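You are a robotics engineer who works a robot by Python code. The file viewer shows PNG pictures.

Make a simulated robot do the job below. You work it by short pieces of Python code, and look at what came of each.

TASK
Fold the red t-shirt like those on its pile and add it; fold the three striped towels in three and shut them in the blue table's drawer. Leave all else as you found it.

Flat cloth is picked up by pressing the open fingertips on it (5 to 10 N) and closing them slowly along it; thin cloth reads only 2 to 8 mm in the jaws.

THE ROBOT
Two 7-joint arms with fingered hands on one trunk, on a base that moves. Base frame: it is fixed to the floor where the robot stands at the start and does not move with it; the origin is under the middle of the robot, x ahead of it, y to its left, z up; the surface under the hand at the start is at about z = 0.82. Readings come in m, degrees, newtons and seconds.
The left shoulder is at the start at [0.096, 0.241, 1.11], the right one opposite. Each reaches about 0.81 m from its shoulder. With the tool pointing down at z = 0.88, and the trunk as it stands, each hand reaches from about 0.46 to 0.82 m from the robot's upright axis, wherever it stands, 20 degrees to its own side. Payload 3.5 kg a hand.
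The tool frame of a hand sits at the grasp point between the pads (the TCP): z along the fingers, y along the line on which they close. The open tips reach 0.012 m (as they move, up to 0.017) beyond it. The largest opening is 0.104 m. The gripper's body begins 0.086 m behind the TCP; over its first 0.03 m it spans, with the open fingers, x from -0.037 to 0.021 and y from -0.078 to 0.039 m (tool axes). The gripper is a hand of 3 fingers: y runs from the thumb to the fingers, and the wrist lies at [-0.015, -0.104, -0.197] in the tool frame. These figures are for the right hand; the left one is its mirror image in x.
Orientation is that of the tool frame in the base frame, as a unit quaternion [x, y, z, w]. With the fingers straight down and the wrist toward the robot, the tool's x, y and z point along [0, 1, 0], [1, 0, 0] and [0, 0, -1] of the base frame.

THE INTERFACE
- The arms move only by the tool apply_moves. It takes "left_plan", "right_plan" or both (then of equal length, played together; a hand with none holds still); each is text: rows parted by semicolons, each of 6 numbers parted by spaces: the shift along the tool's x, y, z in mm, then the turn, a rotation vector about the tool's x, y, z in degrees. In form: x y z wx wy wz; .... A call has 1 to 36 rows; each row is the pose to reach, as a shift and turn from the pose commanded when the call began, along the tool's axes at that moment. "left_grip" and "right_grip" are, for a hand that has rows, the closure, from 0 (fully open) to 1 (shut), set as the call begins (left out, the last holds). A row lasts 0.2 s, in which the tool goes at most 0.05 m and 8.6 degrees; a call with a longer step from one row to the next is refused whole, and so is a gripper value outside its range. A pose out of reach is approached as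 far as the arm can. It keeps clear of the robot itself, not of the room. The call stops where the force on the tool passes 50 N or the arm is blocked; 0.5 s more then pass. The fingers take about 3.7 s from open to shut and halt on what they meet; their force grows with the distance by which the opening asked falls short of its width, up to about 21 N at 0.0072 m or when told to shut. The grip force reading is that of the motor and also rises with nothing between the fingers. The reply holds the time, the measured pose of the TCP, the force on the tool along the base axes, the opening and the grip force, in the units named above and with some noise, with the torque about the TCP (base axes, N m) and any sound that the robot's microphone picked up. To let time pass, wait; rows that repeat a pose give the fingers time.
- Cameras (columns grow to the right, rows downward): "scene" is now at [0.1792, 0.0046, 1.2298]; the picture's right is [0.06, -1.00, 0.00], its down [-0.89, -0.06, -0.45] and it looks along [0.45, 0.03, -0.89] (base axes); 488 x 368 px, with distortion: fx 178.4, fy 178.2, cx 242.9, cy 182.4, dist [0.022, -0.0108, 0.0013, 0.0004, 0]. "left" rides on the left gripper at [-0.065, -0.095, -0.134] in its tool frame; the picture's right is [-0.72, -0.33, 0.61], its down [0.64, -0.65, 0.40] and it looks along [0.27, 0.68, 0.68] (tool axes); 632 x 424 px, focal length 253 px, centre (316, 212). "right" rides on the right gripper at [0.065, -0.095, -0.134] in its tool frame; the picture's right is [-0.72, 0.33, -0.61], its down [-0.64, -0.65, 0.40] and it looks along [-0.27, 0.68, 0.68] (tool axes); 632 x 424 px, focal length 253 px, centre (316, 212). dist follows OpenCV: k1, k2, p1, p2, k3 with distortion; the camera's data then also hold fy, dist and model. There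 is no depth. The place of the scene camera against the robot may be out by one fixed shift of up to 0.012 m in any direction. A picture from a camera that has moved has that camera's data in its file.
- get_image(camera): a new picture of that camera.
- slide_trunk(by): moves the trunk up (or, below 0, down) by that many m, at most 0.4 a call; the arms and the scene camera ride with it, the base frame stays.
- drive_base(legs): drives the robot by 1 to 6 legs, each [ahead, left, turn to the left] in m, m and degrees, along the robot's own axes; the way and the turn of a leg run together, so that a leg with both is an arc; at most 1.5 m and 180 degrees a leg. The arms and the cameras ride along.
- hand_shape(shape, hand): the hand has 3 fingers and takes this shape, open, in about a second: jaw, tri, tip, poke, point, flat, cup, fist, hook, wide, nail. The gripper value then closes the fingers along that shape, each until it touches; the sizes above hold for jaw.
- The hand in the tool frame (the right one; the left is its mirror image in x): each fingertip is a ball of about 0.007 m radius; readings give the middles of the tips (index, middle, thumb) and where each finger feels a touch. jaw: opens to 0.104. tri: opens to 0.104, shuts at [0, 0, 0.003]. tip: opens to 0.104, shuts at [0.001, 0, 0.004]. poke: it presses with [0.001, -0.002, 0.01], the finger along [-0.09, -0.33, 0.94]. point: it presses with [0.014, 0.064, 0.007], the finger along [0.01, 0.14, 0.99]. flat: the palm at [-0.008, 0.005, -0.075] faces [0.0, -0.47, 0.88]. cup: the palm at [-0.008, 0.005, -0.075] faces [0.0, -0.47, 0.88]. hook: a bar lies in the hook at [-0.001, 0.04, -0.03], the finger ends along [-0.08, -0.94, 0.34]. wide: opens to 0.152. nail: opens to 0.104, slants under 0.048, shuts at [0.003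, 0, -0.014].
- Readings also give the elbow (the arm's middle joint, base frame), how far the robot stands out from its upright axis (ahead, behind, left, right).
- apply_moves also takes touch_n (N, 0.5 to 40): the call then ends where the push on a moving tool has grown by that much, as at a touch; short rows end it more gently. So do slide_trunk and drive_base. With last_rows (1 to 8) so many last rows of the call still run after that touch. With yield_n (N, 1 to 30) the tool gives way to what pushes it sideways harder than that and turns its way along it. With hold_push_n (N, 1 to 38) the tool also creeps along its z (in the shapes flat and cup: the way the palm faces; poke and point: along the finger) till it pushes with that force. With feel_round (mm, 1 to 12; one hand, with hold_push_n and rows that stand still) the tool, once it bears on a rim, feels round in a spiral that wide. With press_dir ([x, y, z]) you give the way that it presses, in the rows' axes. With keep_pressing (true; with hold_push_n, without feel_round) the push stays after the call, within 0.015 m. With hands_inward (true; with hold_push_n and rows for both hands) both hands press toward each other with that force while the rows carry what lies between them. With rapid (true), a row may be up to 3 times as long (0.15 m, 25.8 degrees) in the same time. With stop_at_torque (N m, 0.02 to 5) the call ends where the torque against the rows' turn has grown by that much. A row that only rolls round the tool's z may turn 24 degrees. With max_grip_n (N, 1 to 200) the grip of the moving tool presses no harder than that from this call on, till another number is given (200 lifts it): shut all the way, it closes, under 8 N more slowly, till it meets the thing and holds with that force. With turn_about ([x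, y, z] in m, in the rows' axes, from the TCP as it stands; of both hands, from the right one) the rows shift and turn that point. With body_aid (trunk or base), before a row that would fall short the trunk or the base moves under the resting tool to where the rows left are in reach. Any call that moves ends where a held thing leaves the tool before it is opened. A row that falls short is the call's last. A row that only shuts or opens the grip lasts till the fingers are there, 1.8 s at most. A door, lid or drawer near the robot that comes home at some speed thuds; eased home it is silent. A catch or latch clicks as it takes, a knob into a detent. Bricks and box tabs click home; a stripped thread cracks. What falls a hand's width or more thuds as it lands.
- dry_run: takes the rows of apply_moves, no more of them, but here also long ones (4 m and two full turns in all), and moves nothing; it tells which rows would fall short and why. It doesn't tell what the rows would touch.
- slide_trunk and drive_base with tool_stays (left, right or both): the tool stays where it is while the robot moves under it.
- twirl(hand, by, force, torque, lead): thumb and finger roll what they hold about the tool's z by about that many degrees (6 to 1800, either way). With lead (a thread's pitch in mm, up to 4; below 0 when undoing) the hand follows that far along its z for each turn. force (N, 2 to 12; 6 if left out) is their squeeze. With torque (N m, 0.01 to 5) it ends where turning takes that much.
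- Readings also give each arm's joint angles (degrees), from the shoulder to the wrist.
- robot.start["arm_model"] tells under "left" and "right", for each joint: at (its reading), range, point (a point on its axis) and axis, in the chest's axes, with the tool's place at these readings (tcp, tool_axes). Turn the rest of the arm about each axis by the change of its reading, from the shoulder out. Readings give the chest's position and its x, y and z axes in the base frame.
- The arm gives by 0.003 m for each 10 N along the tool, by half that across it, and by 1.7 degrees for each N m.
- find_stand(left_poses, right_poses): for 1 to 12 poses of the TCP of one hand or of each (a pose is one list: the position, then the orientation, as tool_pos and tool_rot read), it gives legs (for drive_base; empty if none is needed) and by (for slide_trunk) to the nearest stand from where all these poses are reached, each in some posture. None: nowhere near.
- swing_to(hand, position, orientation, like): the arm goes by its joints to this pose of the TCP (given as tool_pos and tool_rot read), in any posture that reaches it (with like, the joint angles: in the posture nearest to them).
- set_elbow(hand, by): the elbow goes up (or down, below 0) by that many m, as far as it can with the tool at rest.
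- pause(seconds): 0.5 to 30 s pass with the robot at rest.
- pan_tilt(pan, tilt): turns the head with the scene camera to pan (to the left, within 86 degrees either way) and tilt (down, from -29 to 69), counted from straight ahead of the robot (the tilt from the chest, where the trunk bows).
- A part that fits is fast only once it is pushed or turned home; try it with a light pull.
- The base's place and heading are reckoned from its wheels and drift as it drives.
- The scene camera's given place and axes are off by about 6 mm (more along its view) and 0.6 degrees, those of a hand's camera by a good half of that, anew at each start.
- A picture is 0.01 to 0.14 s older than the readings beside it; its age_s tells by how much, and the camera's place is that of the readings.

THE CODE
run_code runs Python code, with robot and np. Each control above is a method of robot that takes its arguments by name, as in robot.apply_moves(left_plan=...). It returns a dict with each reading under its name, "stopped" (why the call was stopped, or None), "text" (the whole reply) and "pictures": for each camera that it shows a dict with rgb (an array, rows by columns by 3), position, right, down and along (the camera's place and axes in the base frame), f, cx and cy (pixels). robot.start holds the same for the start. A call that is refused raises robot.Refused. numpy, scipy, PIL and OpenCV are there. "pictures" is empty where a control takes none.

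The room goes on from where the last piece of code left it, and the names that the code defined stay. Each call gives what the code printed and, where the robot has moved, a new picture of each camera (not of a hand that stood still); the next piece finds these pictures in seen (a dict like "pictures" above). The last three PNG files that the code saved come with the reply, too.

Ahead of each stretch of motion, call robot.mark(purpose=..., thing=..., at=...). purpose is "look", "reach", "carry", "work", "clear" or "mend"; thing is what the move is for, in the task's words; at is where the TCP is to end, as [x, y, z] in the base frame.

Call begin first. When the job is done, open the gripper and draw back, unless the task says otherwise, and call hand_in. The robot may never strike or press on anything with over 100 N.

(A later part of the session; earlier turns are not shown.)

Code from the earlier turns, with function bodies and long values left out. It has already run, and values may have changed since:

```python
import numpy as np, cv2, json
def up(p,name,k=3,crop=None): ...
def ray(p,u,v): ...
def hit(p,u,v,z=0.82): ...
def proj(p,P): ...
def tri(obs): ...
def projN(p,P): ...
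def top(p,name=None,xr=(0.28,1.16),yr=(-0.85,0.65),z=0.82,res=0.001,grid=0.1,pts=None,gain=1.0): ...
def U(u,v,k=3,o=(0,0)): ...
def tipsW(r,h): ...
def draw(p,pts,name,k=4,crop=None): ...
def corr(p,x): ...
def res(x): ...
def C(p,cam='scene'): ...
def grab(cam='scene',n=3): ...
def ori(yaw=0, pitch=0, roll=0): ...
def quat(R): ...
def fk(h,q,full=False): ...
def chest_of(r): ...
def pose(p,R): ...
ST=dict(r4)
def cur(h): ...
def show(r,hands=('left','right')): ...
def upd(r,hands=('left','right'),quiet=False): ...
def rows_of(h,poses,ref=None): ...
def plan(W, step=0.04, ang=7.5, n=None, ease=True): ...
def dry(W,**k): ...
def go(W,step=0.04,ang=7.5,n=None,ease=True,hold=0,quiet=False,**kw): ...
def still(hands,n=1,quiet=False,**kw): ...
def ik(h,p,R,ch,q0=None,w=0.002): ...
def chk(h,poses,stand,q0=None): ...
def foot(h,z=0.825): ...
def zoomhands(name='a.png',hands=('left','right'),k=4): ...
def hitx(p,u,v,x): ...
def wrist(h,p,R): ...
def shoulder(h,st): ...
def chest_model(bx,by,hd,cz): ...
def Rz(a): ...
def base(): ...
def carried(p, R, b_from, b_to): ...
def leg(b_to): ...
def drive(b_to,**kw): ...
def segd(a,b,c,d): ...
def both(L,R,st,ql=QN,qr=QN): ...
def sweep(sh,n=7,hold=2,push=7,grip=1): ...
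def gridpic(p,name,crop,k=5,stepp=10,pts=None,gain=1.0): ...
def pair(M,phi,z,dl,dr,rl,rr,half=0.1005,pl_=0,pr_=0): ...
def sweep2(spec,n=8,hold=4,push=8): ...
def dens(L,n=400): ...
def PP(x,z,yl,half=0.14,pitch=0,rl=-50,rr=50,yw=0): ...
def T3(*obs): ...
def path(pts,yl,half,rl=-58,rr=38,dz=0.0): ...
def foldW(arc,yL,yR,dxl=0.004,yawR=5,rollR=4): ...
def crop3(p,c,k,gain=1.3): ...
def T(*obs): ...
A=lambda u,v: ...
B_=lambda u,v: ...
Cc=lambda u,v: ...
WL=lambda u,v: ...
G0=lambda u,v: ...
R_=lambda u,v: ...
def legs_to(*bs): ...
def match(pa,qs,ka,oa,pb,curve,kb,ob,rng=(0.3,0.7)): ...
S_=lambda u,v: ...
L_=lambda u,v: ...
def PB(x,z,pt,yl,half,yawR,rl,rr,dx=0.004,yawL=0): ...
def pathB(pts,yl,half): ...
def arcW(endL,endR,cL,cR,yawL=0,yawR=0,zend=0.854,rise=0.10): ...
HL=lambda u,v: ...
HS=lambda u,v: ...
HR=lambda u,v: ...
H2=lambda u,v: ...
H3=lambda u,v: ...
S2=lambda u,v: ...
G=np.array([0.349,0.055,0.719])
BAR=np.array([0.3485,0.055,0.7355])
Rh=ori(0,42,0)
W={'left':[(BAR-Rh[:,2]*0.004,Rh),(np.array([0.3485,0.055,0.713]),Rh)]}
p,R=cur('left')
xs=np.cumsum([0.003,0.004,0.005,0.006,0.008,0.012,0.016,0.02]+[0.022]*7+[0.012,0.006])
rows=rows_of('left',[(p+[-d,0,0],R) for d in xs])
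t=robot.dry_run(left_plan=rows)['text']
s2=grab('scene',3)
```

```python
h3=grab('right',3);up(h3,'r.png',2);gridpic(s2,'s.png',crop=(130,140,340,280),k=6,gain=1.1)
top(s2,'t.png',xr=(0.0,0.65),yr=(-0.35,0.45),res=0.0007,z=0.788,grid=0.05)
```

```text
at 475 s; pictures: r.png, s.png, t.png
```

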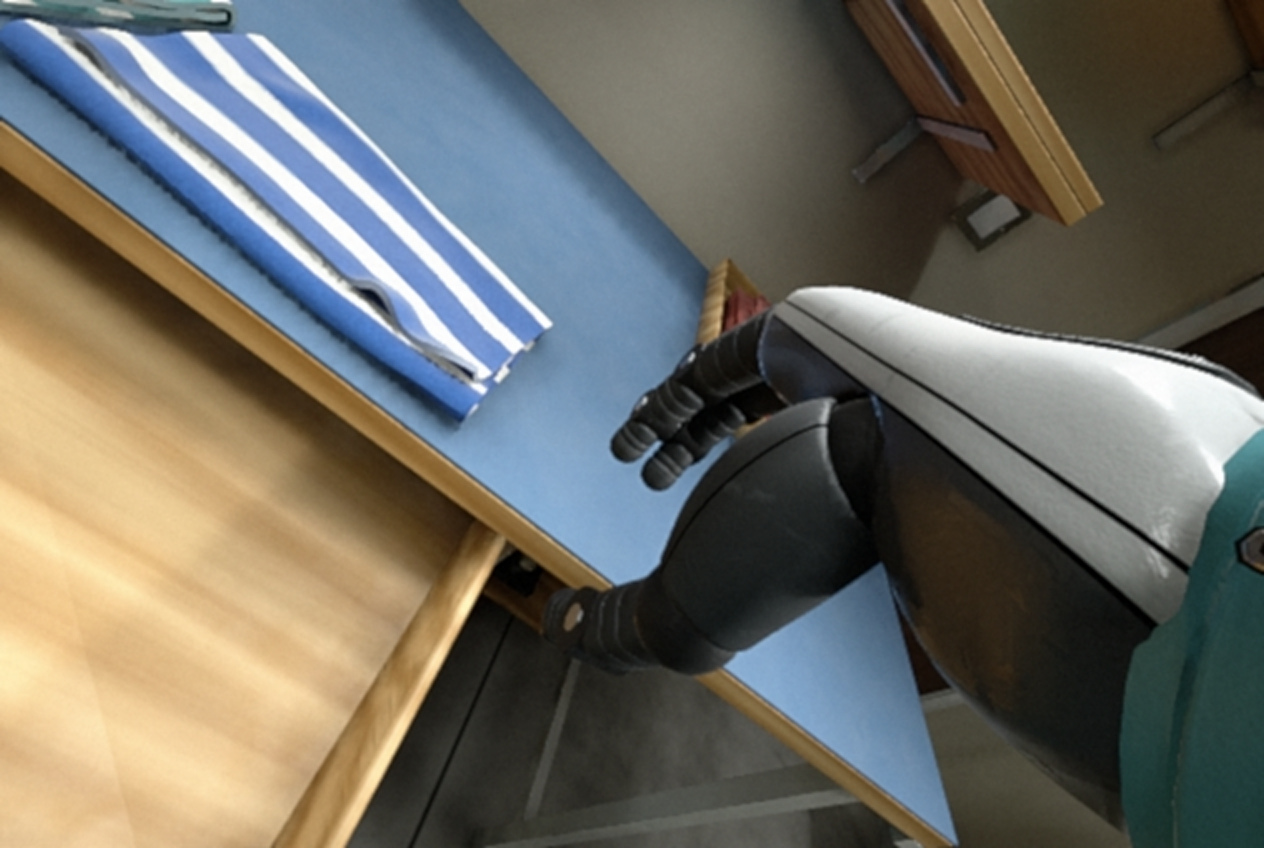

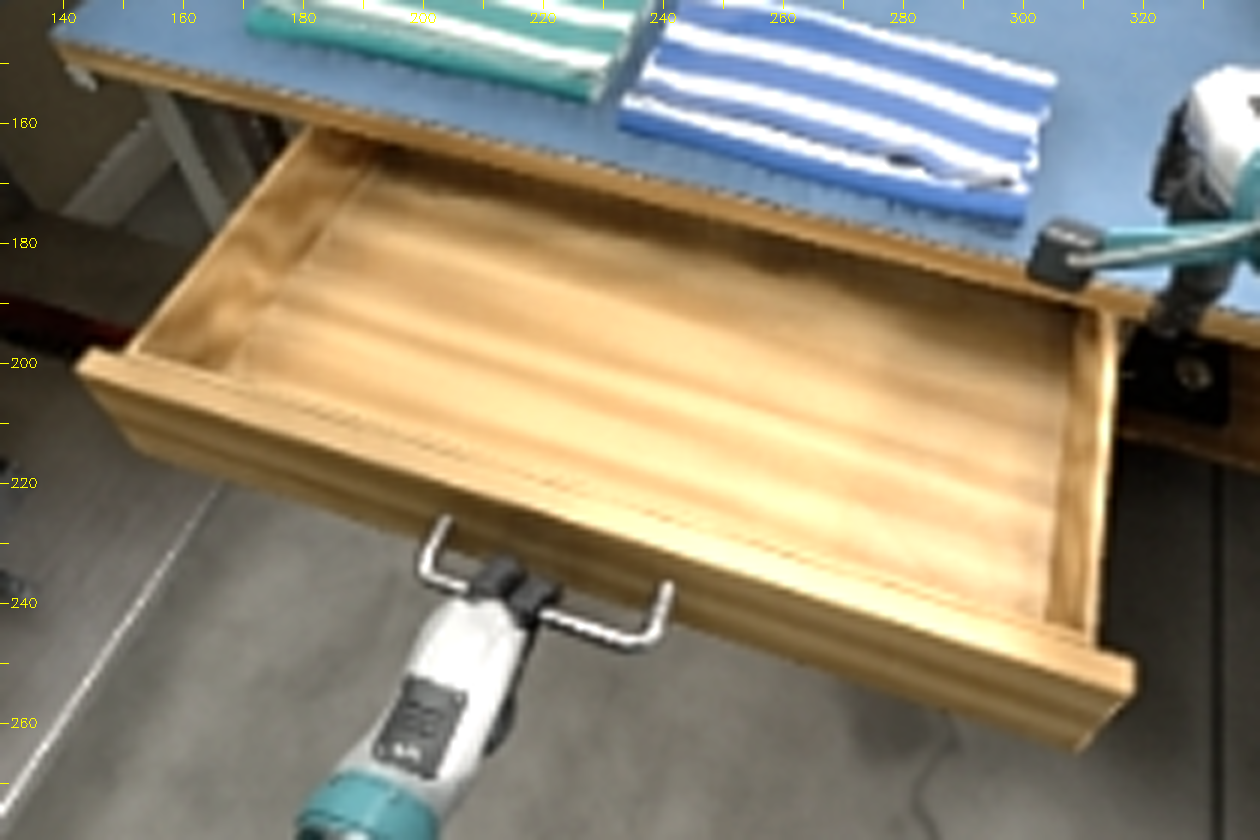

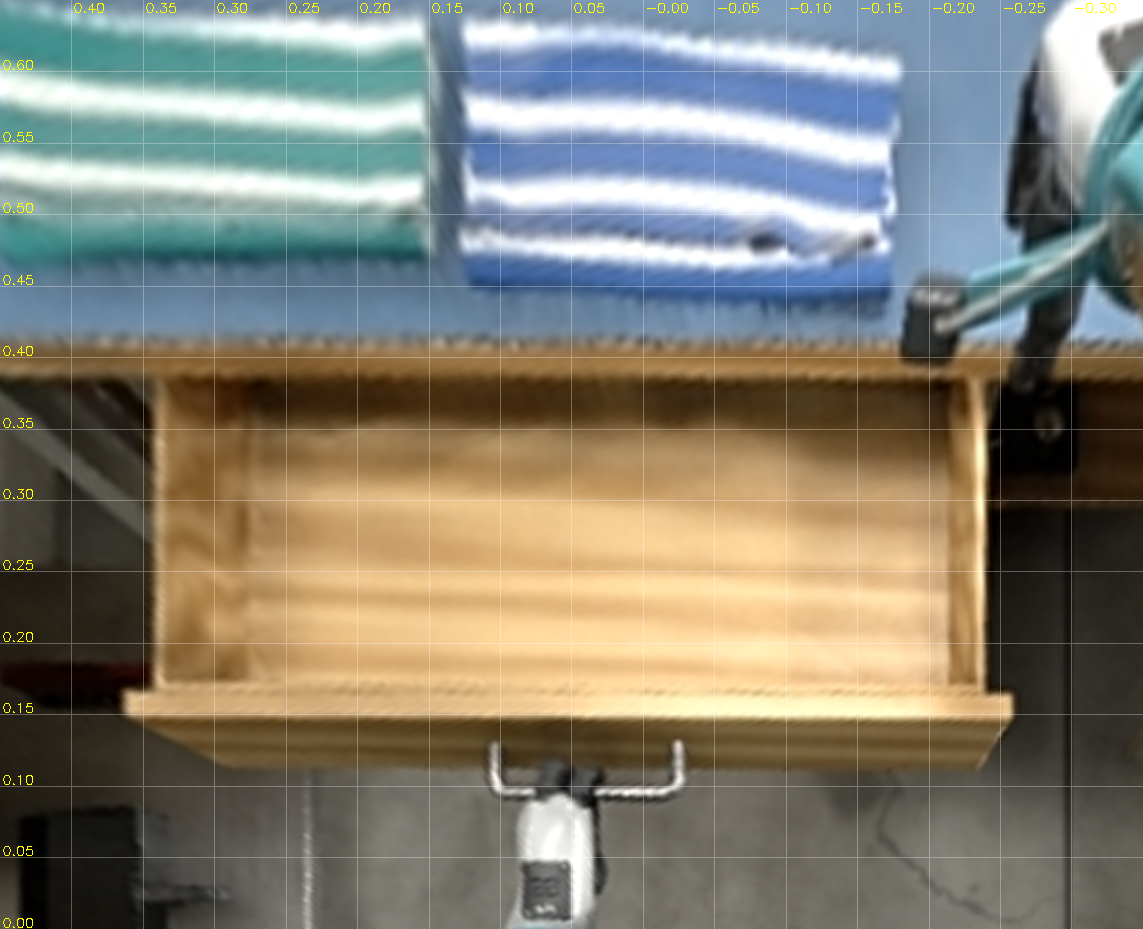

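```python
p,R=cur('left')
robot.mark(purpose='work',thing="the blue table's drawer (open)",at=list(p+[-0.11,0,0]))
rows=rows_of('left',[(p+[-d,0,0],R) for d in np.linspace(0.01,0.11,11)])
t=robot.dry_run(left_plan=rows)['text'];print(t)
if 'every row is in reach' in t:
    r=upd(robot.apply_moves(left_plan=rows,touch_n=9),['left']);print(ST['left_fingertips'])
s2=grab('scene',3);top(s2,'t.png',xr=(-0.1,0.65),yr=(-0.35,0.45),res=0.0008,z=0.788,grid=0.05)
```

```text
every row is in reach
left fingertips at the last pose, as now bent (base frame): [[0.009, 0.049, 0.717], [0.002, 0.068, 0.712], [0.002, 0.055, 0.718]]
t=480.3 stopped: None base [-0.251, -0.1372, 0.4] chest [-0.2021, -0.1383, 1.1997]
  left [0.0039, 0.0562, 0.714] z [ 0.67  0.   -0.74] y [ 0.74 -0.    0.67] F [12.2, -0.4, 3.1] w 0.0014 gf 20.7 q [-31.0, 30.6, -39.7, 102.6, -110.1, -52.7, 125.4] elb [-0.335, 0.239, 0.973]
   ['left_touch: [[-0.0094, 0.0168, -0.0151], [0.0122, 0.0162, -0.0145], -]', "left joints allow a turn about the tool's z of: [260.0, -90.0]", 'stops so far: 1']
[[-0.0067, 0.0121, 0.0042], [0.0115, 0.0026, 0.003], [0.0002, 0.0071, -0.0014]]
at 480 s; pictures: scene, left, t.png
```

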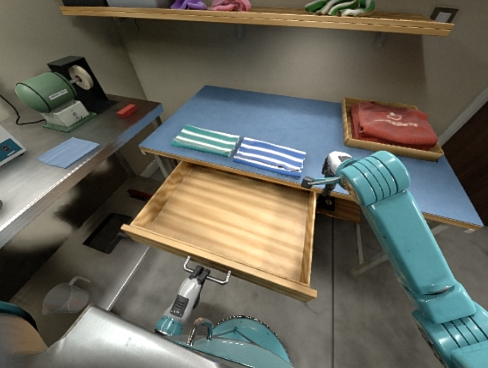

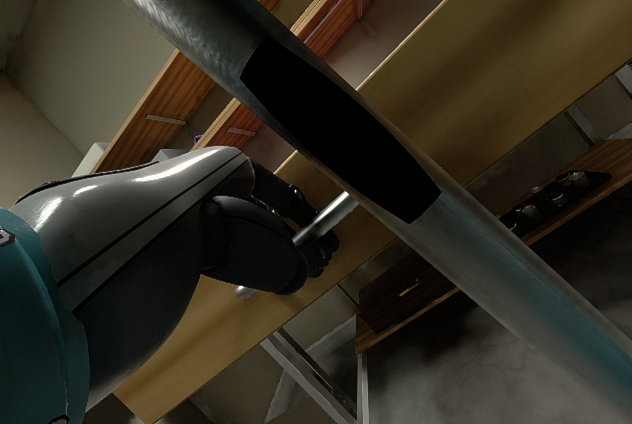

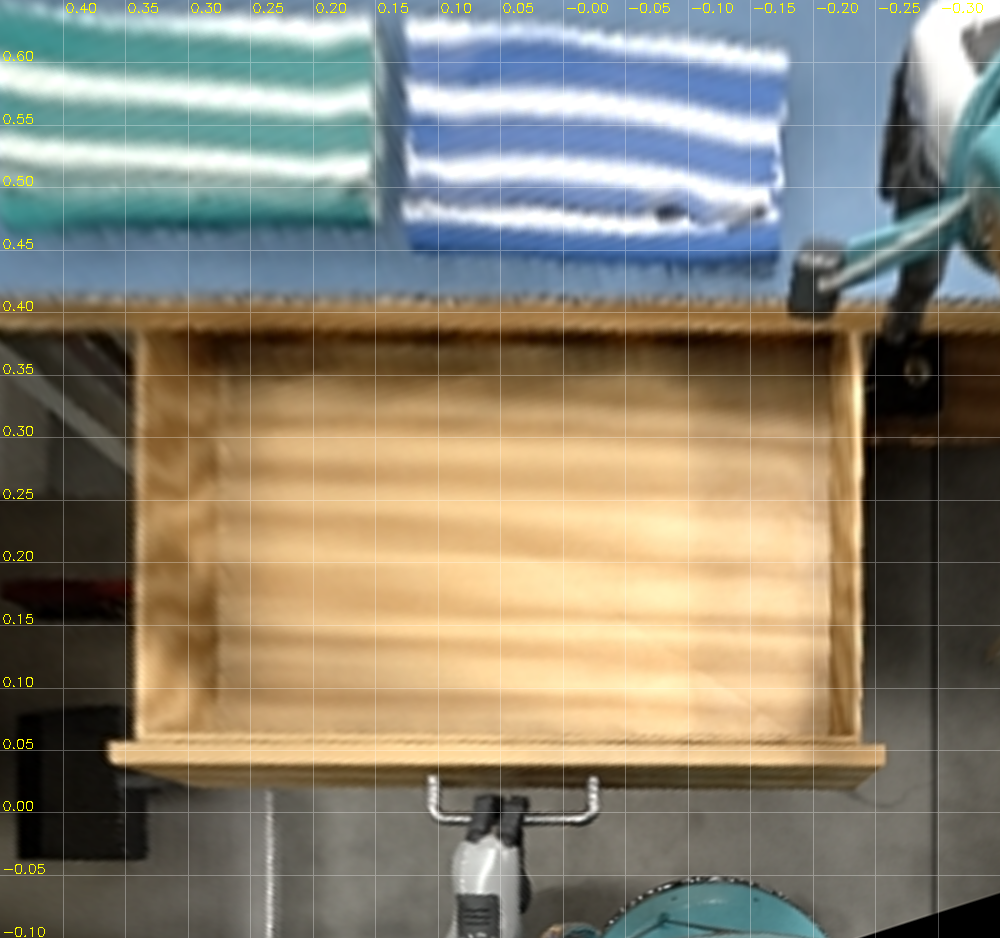

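```python
gridpic(s2,'s.png',crop=(160,150,340,230),k=7,gain=1.8)
p,R=cur('left')
robot.mark(purpose='clear',thing="the blue table's drawer handle",at=[-0.02,0.10,0.84])
W1={'left':[(p+[0.003,0.008,0.0],R)]}
W2={'left':[(np.array([0.001,0.07,0.74]),R),(np.array([-0.015,0.10,0.77]),R),(np.array([-0.005,0.125,0.84]),ori(0,30,0)),(np.array([0.12,0.11,0.90]),ori(0,18,0)),(np.array([0.39,0.066,0.885]),ori(-2,13,0))],
    'right':[(None,None),(None,None),(None,None),(np.array([0.33,-0.19,0.93]),ori(0,12,0)),(np.array([0.385,-0.134,0.885]),ori(-2,13,0))]}
r=dry(W2,step=0.03)
if 'every row is in reach' in r['text']:
    go(W1,n=2,hold=2,left_grip=0.72);print(np.round(tipsW(ST,'left'),3))
    r=go({'left':W2['left'][:2]},step=0.012,touch_n=6)
    if not r['stopped']:
        robot.mark(purpose='reach',thing='folded blue towel',at=[0.42,0.066,0.84])
        go({h:W2[h][2:] for h in W2},step=0.035,left_grip=0.57,right_grip=0.57)
        pl_=grab('left',2);pr_=grab('right',2)
        top(pl_,'a.png',xr=(0.36,0.6),yr=(-0.2,0.14),z=0.836,res=0.0004,grid=0.02);top(pr_,'b.png',xr=(0.36,0.6),yr=(-0.2,0.14),z=0.836,res=0.0004,grid=0.02)
```

```text
20 rows; left hand would fall short: row 6, 7, 8, 9, 10, 11, 12, 13, 14, 15, 16, 17 (row 6: joint 4 at its end (1 is at the shoulder); short by 0.005 m and 1.0 degrees; another posture of the arm reaches the last pose; with body_aid the robot looks for a place from which the rows are in reach)
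left fingertips at the last pose, as now bent (base frame): [[0.397, 0.057, 0.881], [0.389, 0.076, 0.88], [0.391, 0.064, 0.886]]
right fingertips at the last pose, as now bent (base frame): [[0.418, -0.129, 0.889], [0.417, -0.146, 0.889], [0.352, -0.134, 0.875]]
at 480 s; pictures: scene, s.png
```

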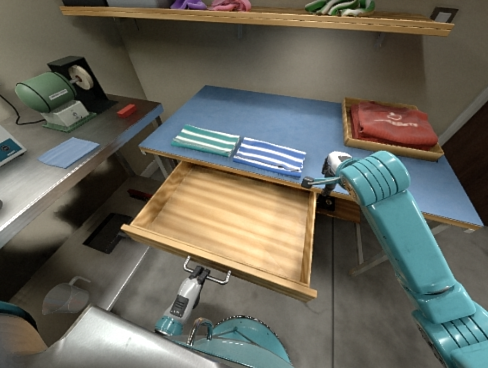

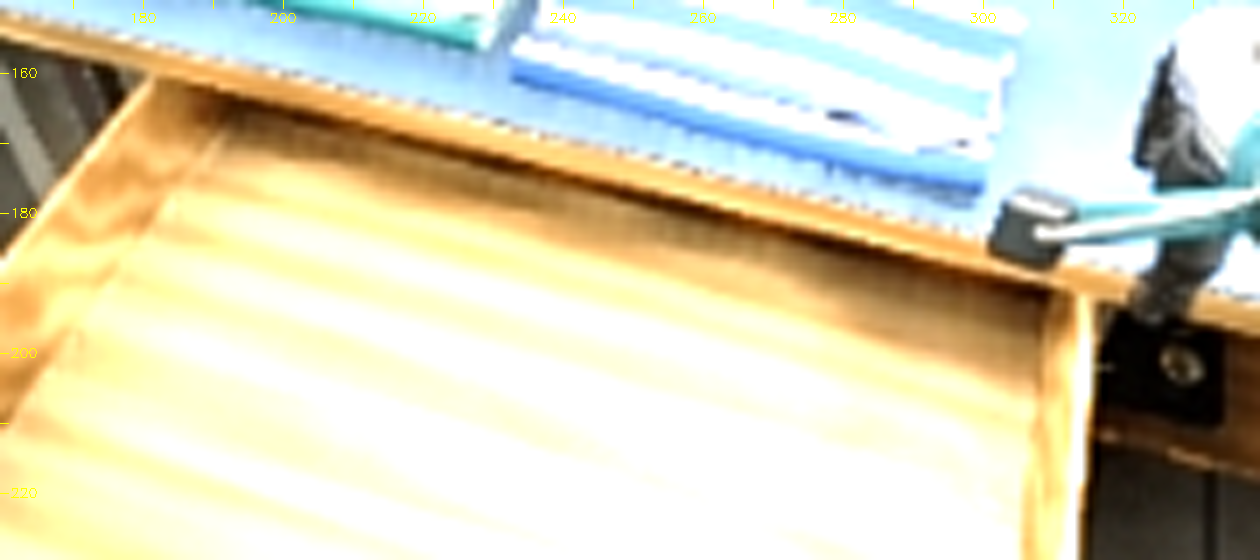

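```python
W2={'left':[(np.array([0.001,0.07,0.74]),R),(np.array([-0.015,0.10,0.77]),R),(np.array([-0.005,0.17,0.838]),R),(np.array([0.15,0.16,0.86]),ori(0,36,0)),(np.array([0.39,0.066,0.885]),ori(-2,13,0))],
    'right':[(None,None),(None,None),(None,None),(np.array([0.33,-0.19,0.93]),ori(0,12,0)),(np.array([0.385,-0.134,0.885]),ori(-2,13,0))]}
r=dry(W2,step=0.03)
if 'every row is in reach' in r['text']:
    go(W1,n=2,hold=2,left_grip=0.72);print(np.round(tipsW(ST,'left'),3))
    r=go({'left':W2['left'][:2]},step=0.012,touch_n=6)
    if not r['stopped']:
        robot.mark(purpose='reach',thing='folded blue towel',at=[0.42,0.066,0.84])
        go({h:W2[h][2:] for h in W2},step=0.035,left_grip=0.57,right_grip=0.57)
        pl_=grab('left',2);pr_=grab('right',2)
        top(pl_,'a.png',xr=(0.36,0.6),yr=(-0.2,0.14),z=0.836,res=0.0004,grid=0.02);top(pr_,'b.png',xr=(0.36,0.6),yr=(-0.2,0.14),z=0.836,res=0.0004,grid=0.02)
```

```text
21 rows; every row is in reach
left fingertips at the last pose, as now bent (base frame): [[0.397, 0.057, 0.881], [0.389, 0.076, 0.88], [0.391, 0.064, 0.886]]
right fingertips at the last pose, as now bent (base frame): [[0.418, -0.129, 0.889], [0.417, -0.146, 0.889], [0.352, -0.134, 0.875]]
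t=481.7 stopped: None base [-0.251, -0.1372, 0.4] chest [-0.2031, -0.1384, 1.1997]
  left [0.0002, 0.0634, 0.7123] z [ 0.67  0.   -0.74] y [ 0.74 -0.    0.67] F [0.1, -1.4, 1.4] w 0.0286 gf 0.0 q [-31.3, 31.8, -39.6, 102.3, -110.2, -53.2, 126.8] elb [-0.334, 0.245, 0.976]
   ['left_mean force: [1.28, -1.81, 1.57]', 'right_mean force: [0.11, 0.65, 0.05]', "left joints allow a turn about the tool's z of: [260.0, -90.0]", 'stops so far: 1']
[[ 0.024  0.057  0.729]
 [ 0.021  0.074  0.725]
 [-0.012  0.063  0.698]]
t=485.2 stopped: None base [-0.251, -0.1372, 0.4] chest [-0.2031, -0.1383, 1.1997]
  left [-0.0146, 0.1001, 0.77] z [ 0.67  0.   -0.74] y [ 0.74 -0.    0.67] F [-0.2, -1.3, 1.2] w 0.03 gf 0.0 q [-42.4, 41.2, -33.2, 117.0, -106.6, -53.6, 124.1] elb [-0.351, 0.289, 1.026]
   ["left joints allow a turn about the tool's z of: [80.0, -80.0]", 'stops so far: 1']
t=488.9 stopped: None base [-0.251, -0.1372, 0.4] chest [-0.2032, -0.1384, 1.1987]
  left [0.3909, 0.0674, 0.884] z [ 0.22 -0.   -0.98] y [ 0.97 -0.03  0.22] F [-0.4, 0.1, 0.3] w 0.0443 gf 0.0 q [51.4, 31.1, -46.3, 89.3, 19.2, -62.1, 41.6] elb [0.016, 0.241, 1.015]
  right [0.3849, -0.1338, 0.885] z [ 0.22 -0.01 -0.97] y [ 0.97 -0.03  0.22] F [-0.9, 0.6, 0.6] w 0.044 gf 0.0 q [55.8, -1.3, -51.9, 72.2, -3.3, -73.4, 54.1] elb [0.054, -0.349, 1.008]
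   ["left joints allow a turn about the tool's z of: [100.0, -110.0]", "right joints allow a turn about the tool's z of: [50.0, -100.0]", 'stops so far: 1']
at 489 s; pictures: scene, right, left, a.png, b.png
```

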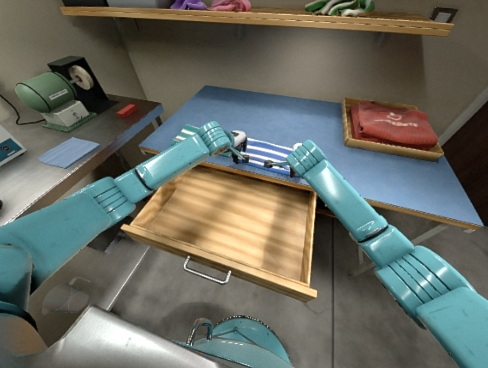

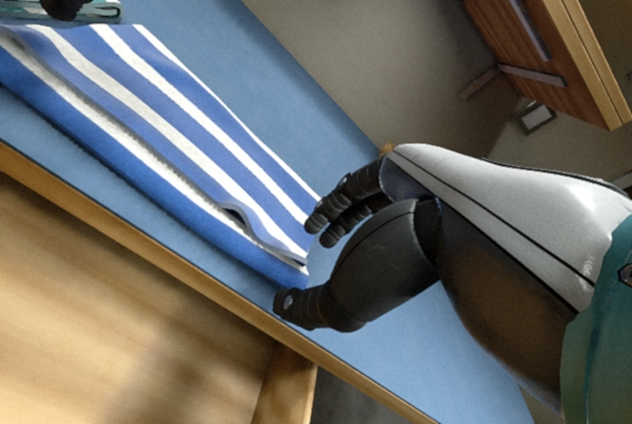

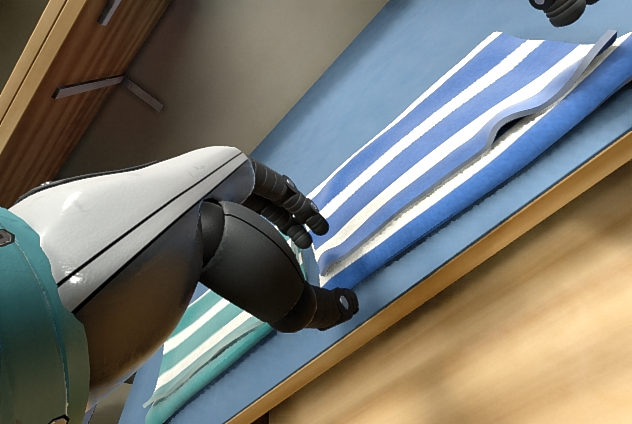

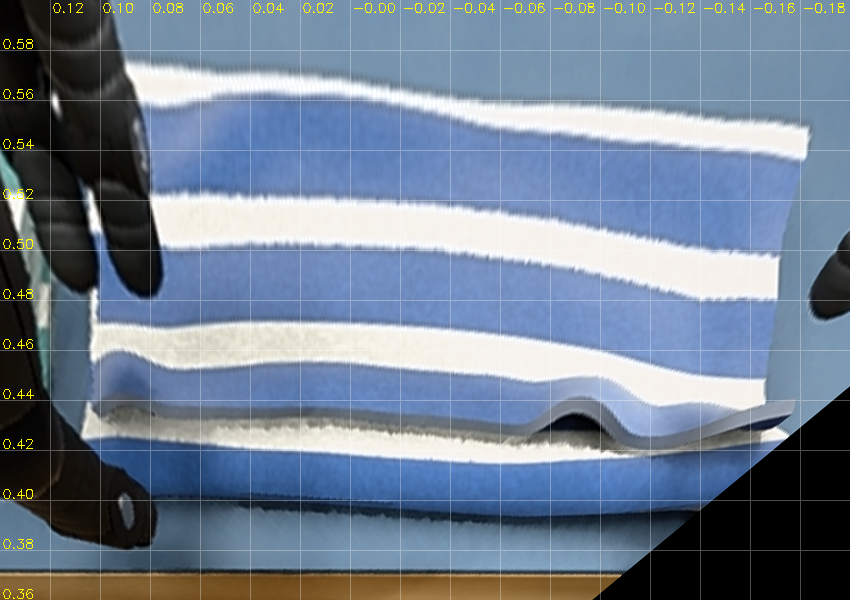

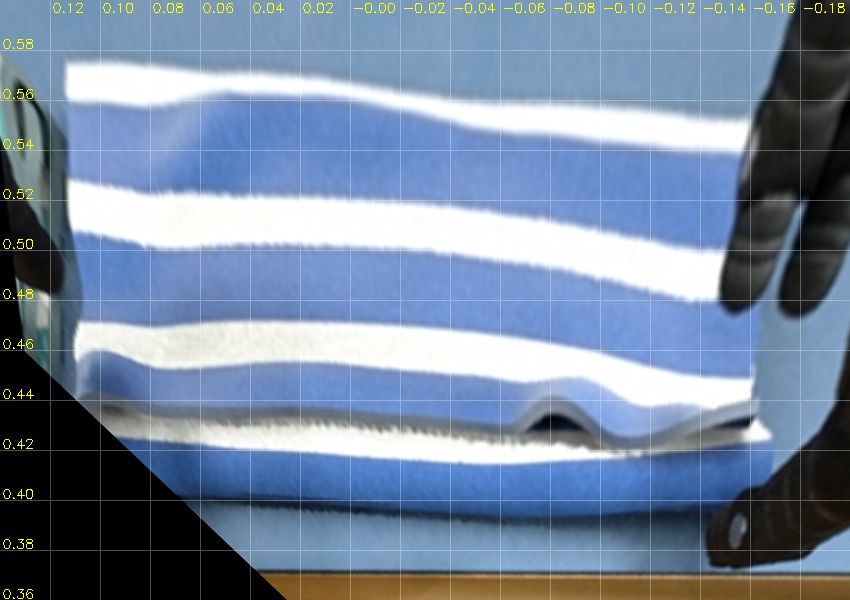

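```python
import inspect
ps=grab('scene');pl=grab('left');pr=grab('right')
up(ps,'s.png',3);up(pl,'l.png',2);up(pr,'r.png',2)
```

```text
at 489 s; pictures: s.png, l.png, r.png
```

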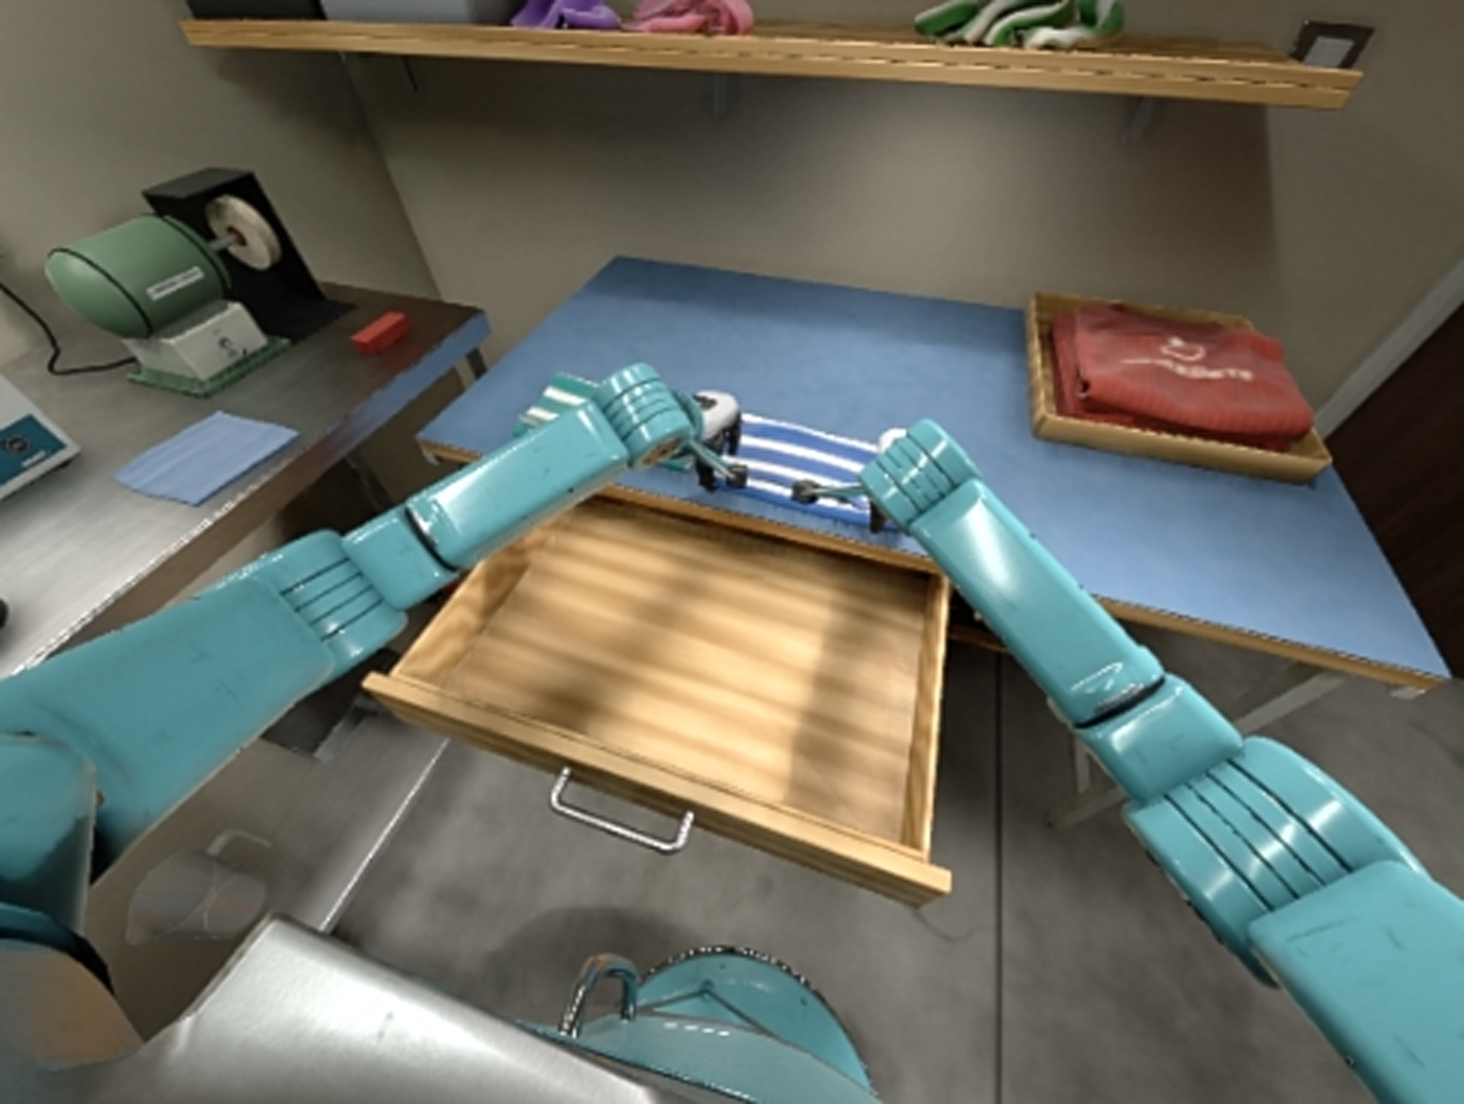

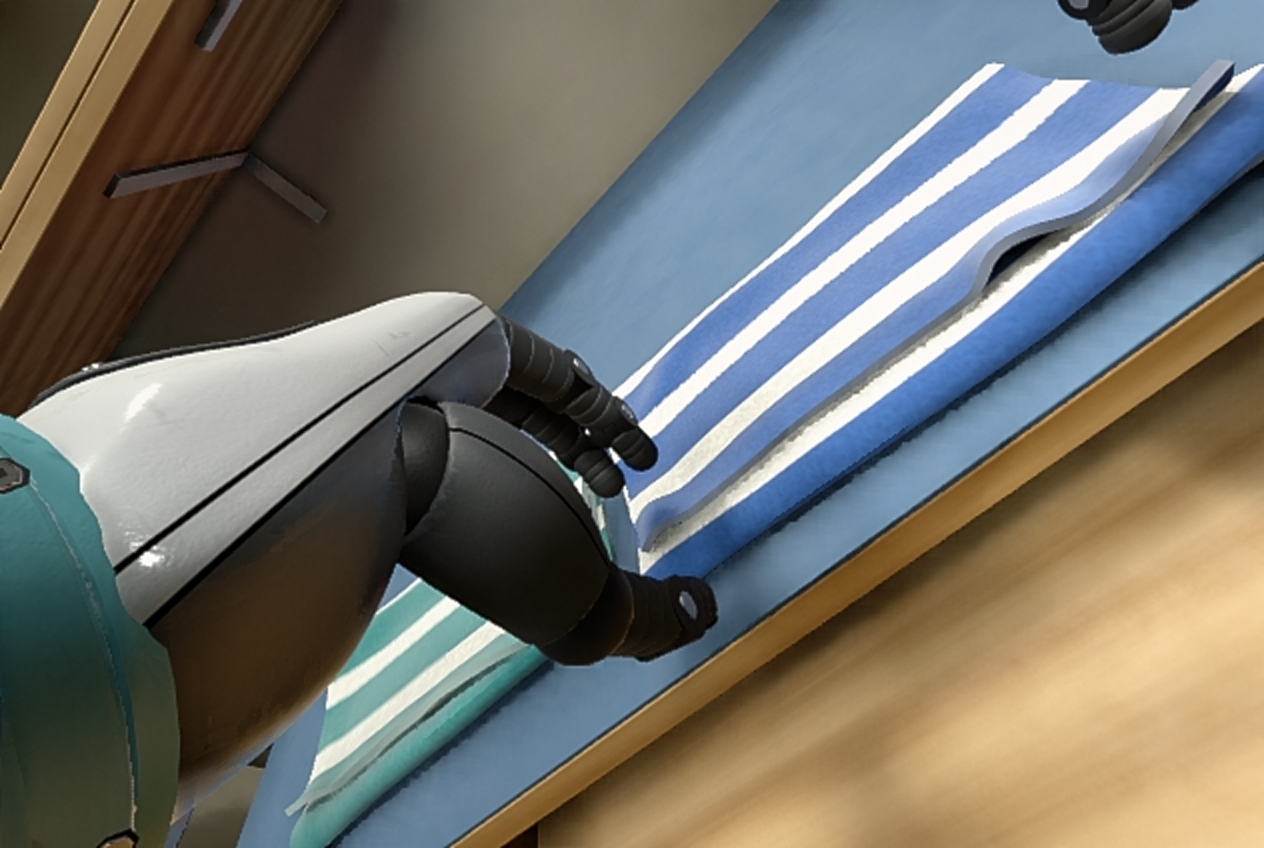

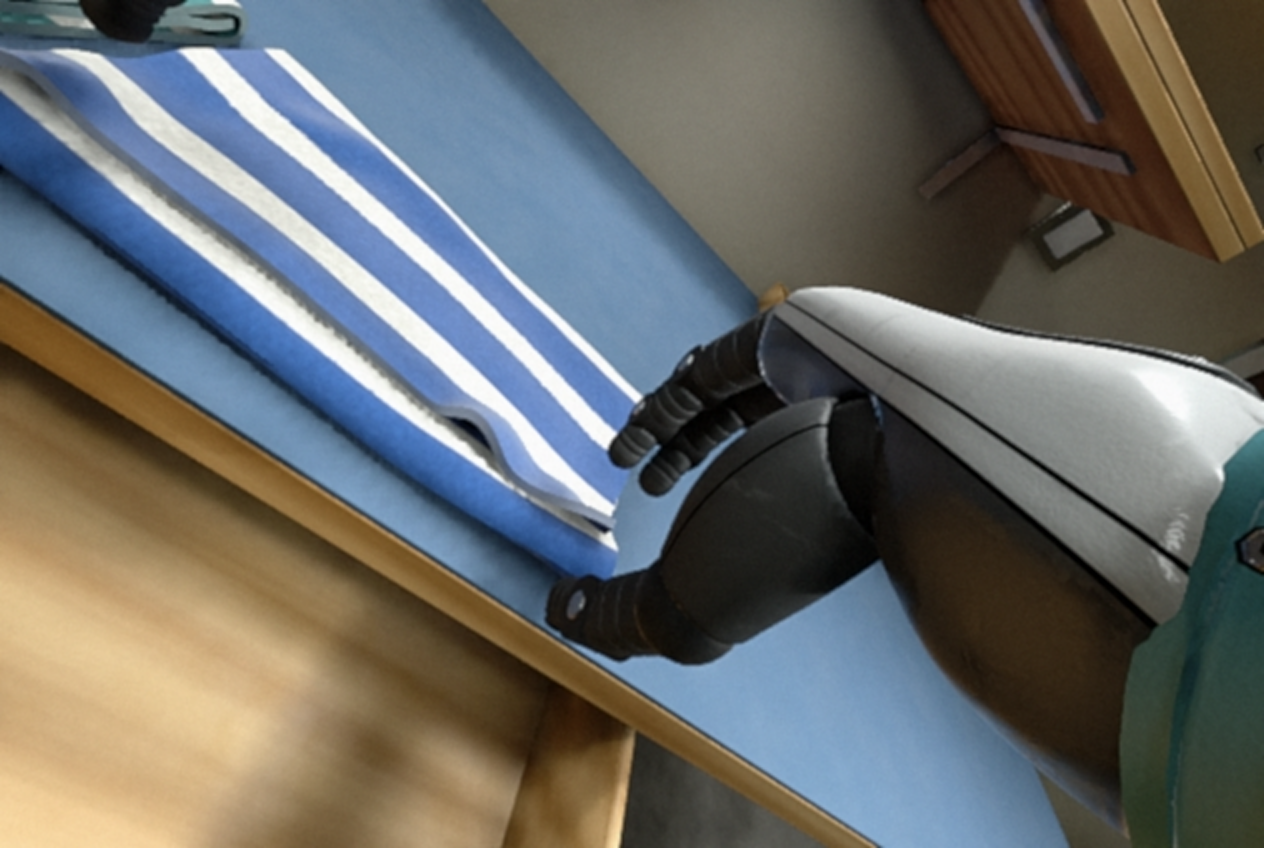

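```python
robot.mark(purpose='reach',thing='blue striped towel',at=[0.424,0.066,0.838])
Rg=ori(-2,13,0)
W={'left':[((0.418,0.066,0.866),Rg),((0.424,0.066,0.846),Rg)],'right':[((0.412,-0.134,0.866),Rg),((0.418,-0.134,0.846),Rg)]}
print(dry(W))
r=go(W,step=0.02)
r=still(['left','right'],n=6,hold_push_n=7)
print(tipsW(ST,'left'),tipsW(ST,'right'))
zoomhands('a.png')
```

```text
2 rows; every row is in reach
left fingertips at the last pose, as now bent (base frame): [[0.453, 0.06, 0.849], [0.454, 0.077, 0.849], [0.395, 0.068, 0.837]]
right fingertips at the last pose, as now bent (base frame): [[0.448, -0.129, 0.849], [0.448, -0.146, 0.849], [0.39, -0.133, 0.836]]
{'stopped': None, 'text': 'every row is in reach\nleft fingertips at the last pose, as now bent (base frame): [[0.453, 0.06, 0.849], [0.454, 0.077, 0.849], [0.395, 0.068, 0.837]]\nright fingertips at the last pose, as now bent (base frame): [[0.448, -0.129, 0.849], [0.448, -0.146, 0.849], [0.39, -0.133, 0.836]]', 'every row is in reach': '', 'left fingertips at the last pose, as now bent (base frame)': [[0.453, 0.06, 0.849], [0.454, 0.077, 0.849], [0.395, 0.068, 0.837]], 'right fingertips at the last pose, as now bent (base frame)': [[0.448, -0.129, 0.849], [0.448, -0.146, 0.849], [0.39, -0.133, 0.836]], 'pictures': {}}
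t=490.1 stopped: None base [-0.251, -0.1372, 0.4] chest [-0.2028, -0.1384, 1.1991]
  left [0.424, 0.0663, 0.8455] z [ 0.22 -0.01 -0.97] y [ 0.97 -0.03  0.22] F [0.1, -1.0, 0.9] w 0.0443 gf 0.2 q [53.0, 25.6, -47.6, 74.3, 18.3, -52.0, 39.0] elb [0.029, 0.214, 1.013]
  right [0.4183, -0.1339, 0.846] z [ 0.23 -0.01 -0.97] y [ 0.97 -0.04  0.23] F [-0.4, 0.1, 0.6] w 0.044 gf 0.0 q [63.3, -2.3, -63.9, 54.5, 3.5, -60.6, 63.7] elb [0.073, -0.34, 1.038]
   ["left joints allow a turn about the tool's z of: [70.0, -80.0]", "right joints allow a turn about the tool's z of: [30.0, -60.0]", 'stops so far: 1']
t=491.4 stopped: None base [-0.251, -0.1372, 0.4] chest [-0.2044, -0.1386, 1.1994]
  left [0.4261, 0.0661, 0.838] z [ 0.23 -0.01 -0.97] y [ 0.97 -0.04  0.23] F [-2.0, -0.1, 6.5] w 0.0448 gf 0.1 q [53.0, 24.9, -47.8, 71.9, 18.6, -49.8, 38.1] elb [0.03, 0.211, 1.012]
  right [0.4196, -0.1339, 0.8393] z [ 0.23 -0.   -0.97] y [ 0.97 -0.04  0.23] F [-1.4, 0.0, 6.5] w 0.044 gf 0.0 q [63.2, -3.2, -63.8, 51.9, 3.1, -58.7, 63.7] elb [0.072, -0.335, 1.038]
   ['left_mean force: [-0.44, -0.57, 2.08]', 'left_touch: [-, -, [-0.0027, -0.034, 0.0122]]', 'right_mean force: [-0.91, 0.65, 2.91]', 'right_touch: [-, -, [0.0032, -0.0344, 0.0123]]', "left joints allow a turn about the tool's z of: [70.0, -80.0]", "right joints allow a turn about the tool's z of: [30.0, -50.0]", 'stops so far: 1']
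[[0.4549 0.0593 0.8411]
 [0.4567 0.0754 0.8405]
 [0.3979 0.068  0.8282]] [[ 0.4501 -0.13    0.8431]
 [ 0.4494 -0.1468  0.8428]
 [ 0.3906 -0.1327  0.8296]]
at 491 s; pictures: scene, right, left, a.png
```

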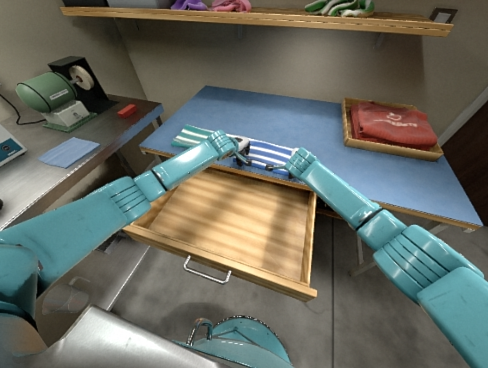

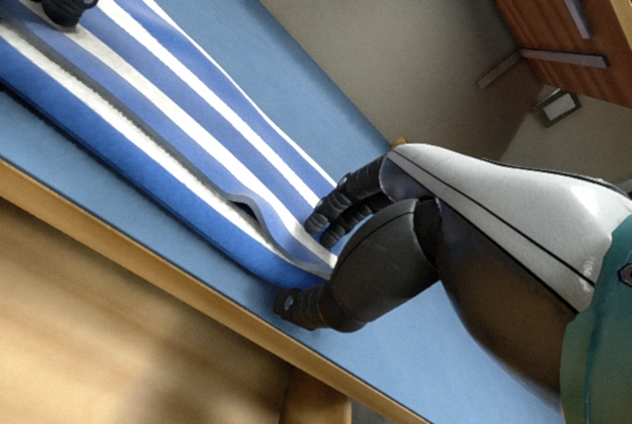

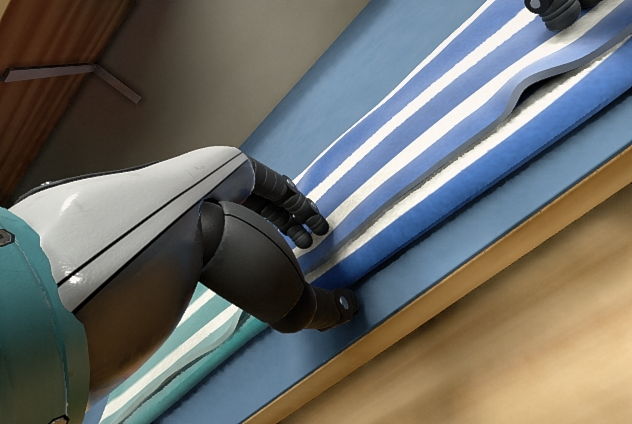

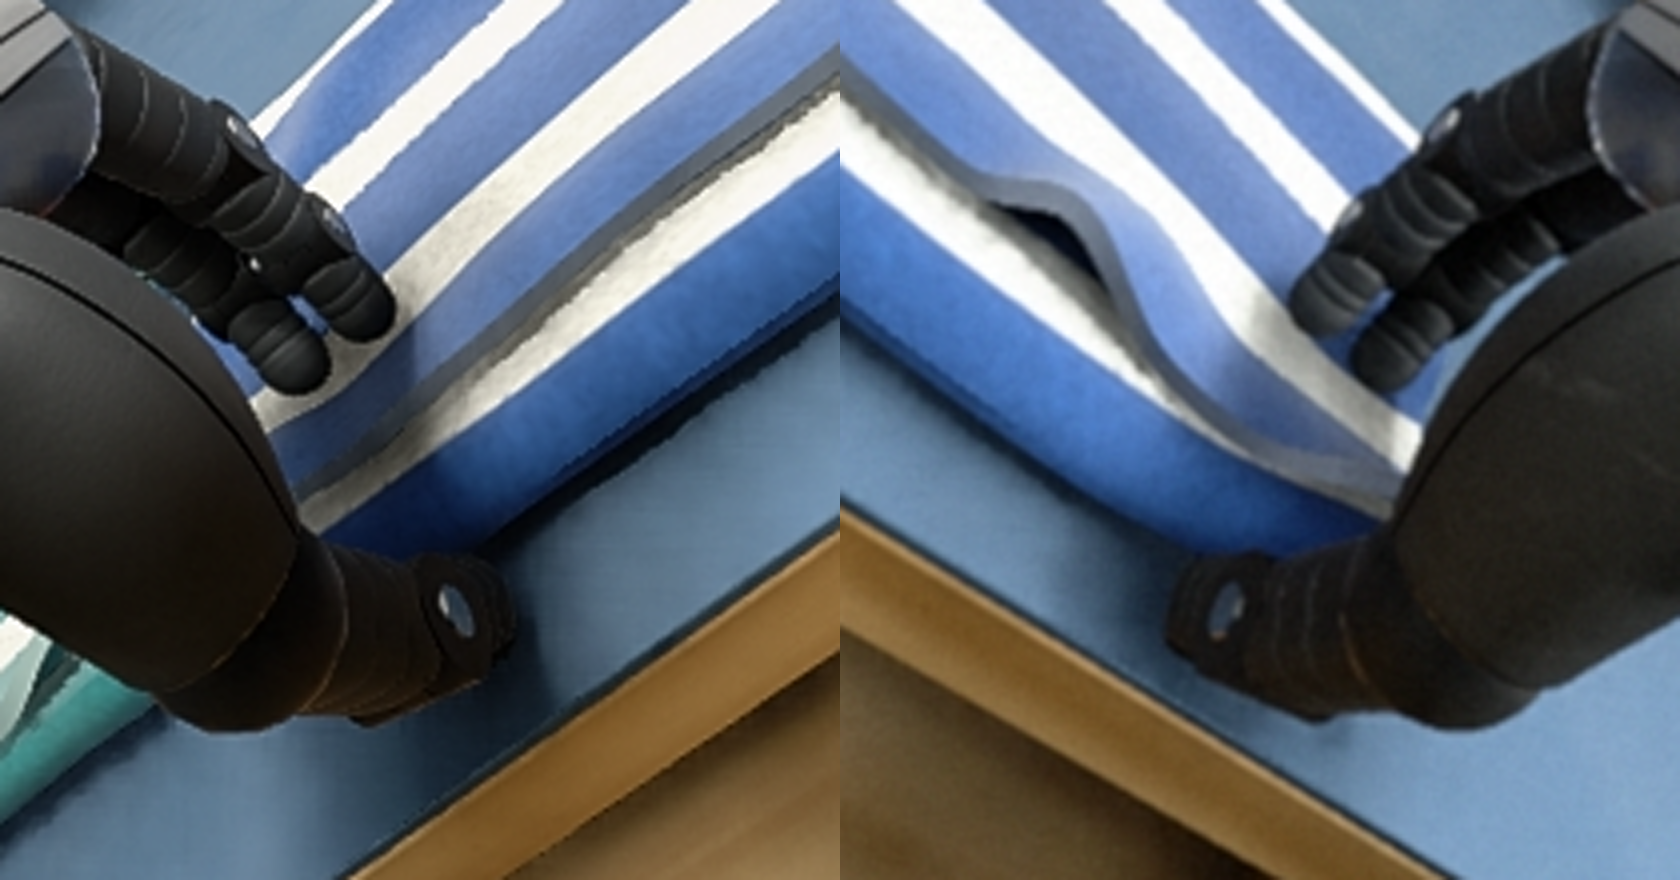

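```python
r=sweep2({'left':(12,2,9),'right':(10,2,9)},n=8,hold=4,push=7)
print(tipsW(ST,'left'),tipsW(ST,'right'))
zoomhands('a.png')
```

```text
t=494.3 stopped: None base [-0.251, -0.1373, 0.4] chest [-0.2041, -0.1386, 1.1993]
  left [0.4387, 0.0651, 0.8383] z [ 0.38 -0.02 -0.92] y [ 0.92 -0.04  0.38] F [-0.2, -0.6, 5.3] w 0.0 gf 20.9 q [48.5, 24.2, -45.5, 72.6, 6.0, -41.0, 44.6] elb [0.016, 0.208, 0.995]
  right [0.4308, -0.135, 0.84] z [ 0.38 -0.01 -0.92] y [ 0.92 -0.03  0.38] F [-2.0, -0.8, 7.1] w 0.0027 gf 20.8 q [60.6, -2.3, -66.3, 53.2, -9.4, -54.8, 73.1] elb [0.064, -0.34, 1.025]
   ['left_mean force: [-0.6, -1.05, 6.16]', 'right_mean force: [-1.72, 0.92, 6.6]', "left joints allow a turn about the tool's z of: [30.0, -90.0]", "right joints allow a turn about the tool's z of: [30.0, -50.0]", 'stops so far: 1']
[([[-0.0072, 0.0021, 0.0038], [0.0093, 0.0049, 0.0032], [-0.0009, -0.0154, 0.0038]], [0.08, 0.1, 0.13]), ([[0.0067, 0.0034, 0.0046], [-0.0118, 0.0047, 0.0044], [-0.0011, -0.0149, 0.003]], [-0.09, -0.07, -0.11])]
[[0.4418 0.0578 0.8356]
 [0.4448 0.0742 0.8372]
 [0.4259 0.0647 0.8289]] [[ 0.436  -0.1285  0.8371]
 [ 0.4364 -0.147   0.8377]
 [ 0.4182 -0.1356  0.8315]]
at 495 s; pictures: scene, right, left, a.png
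```

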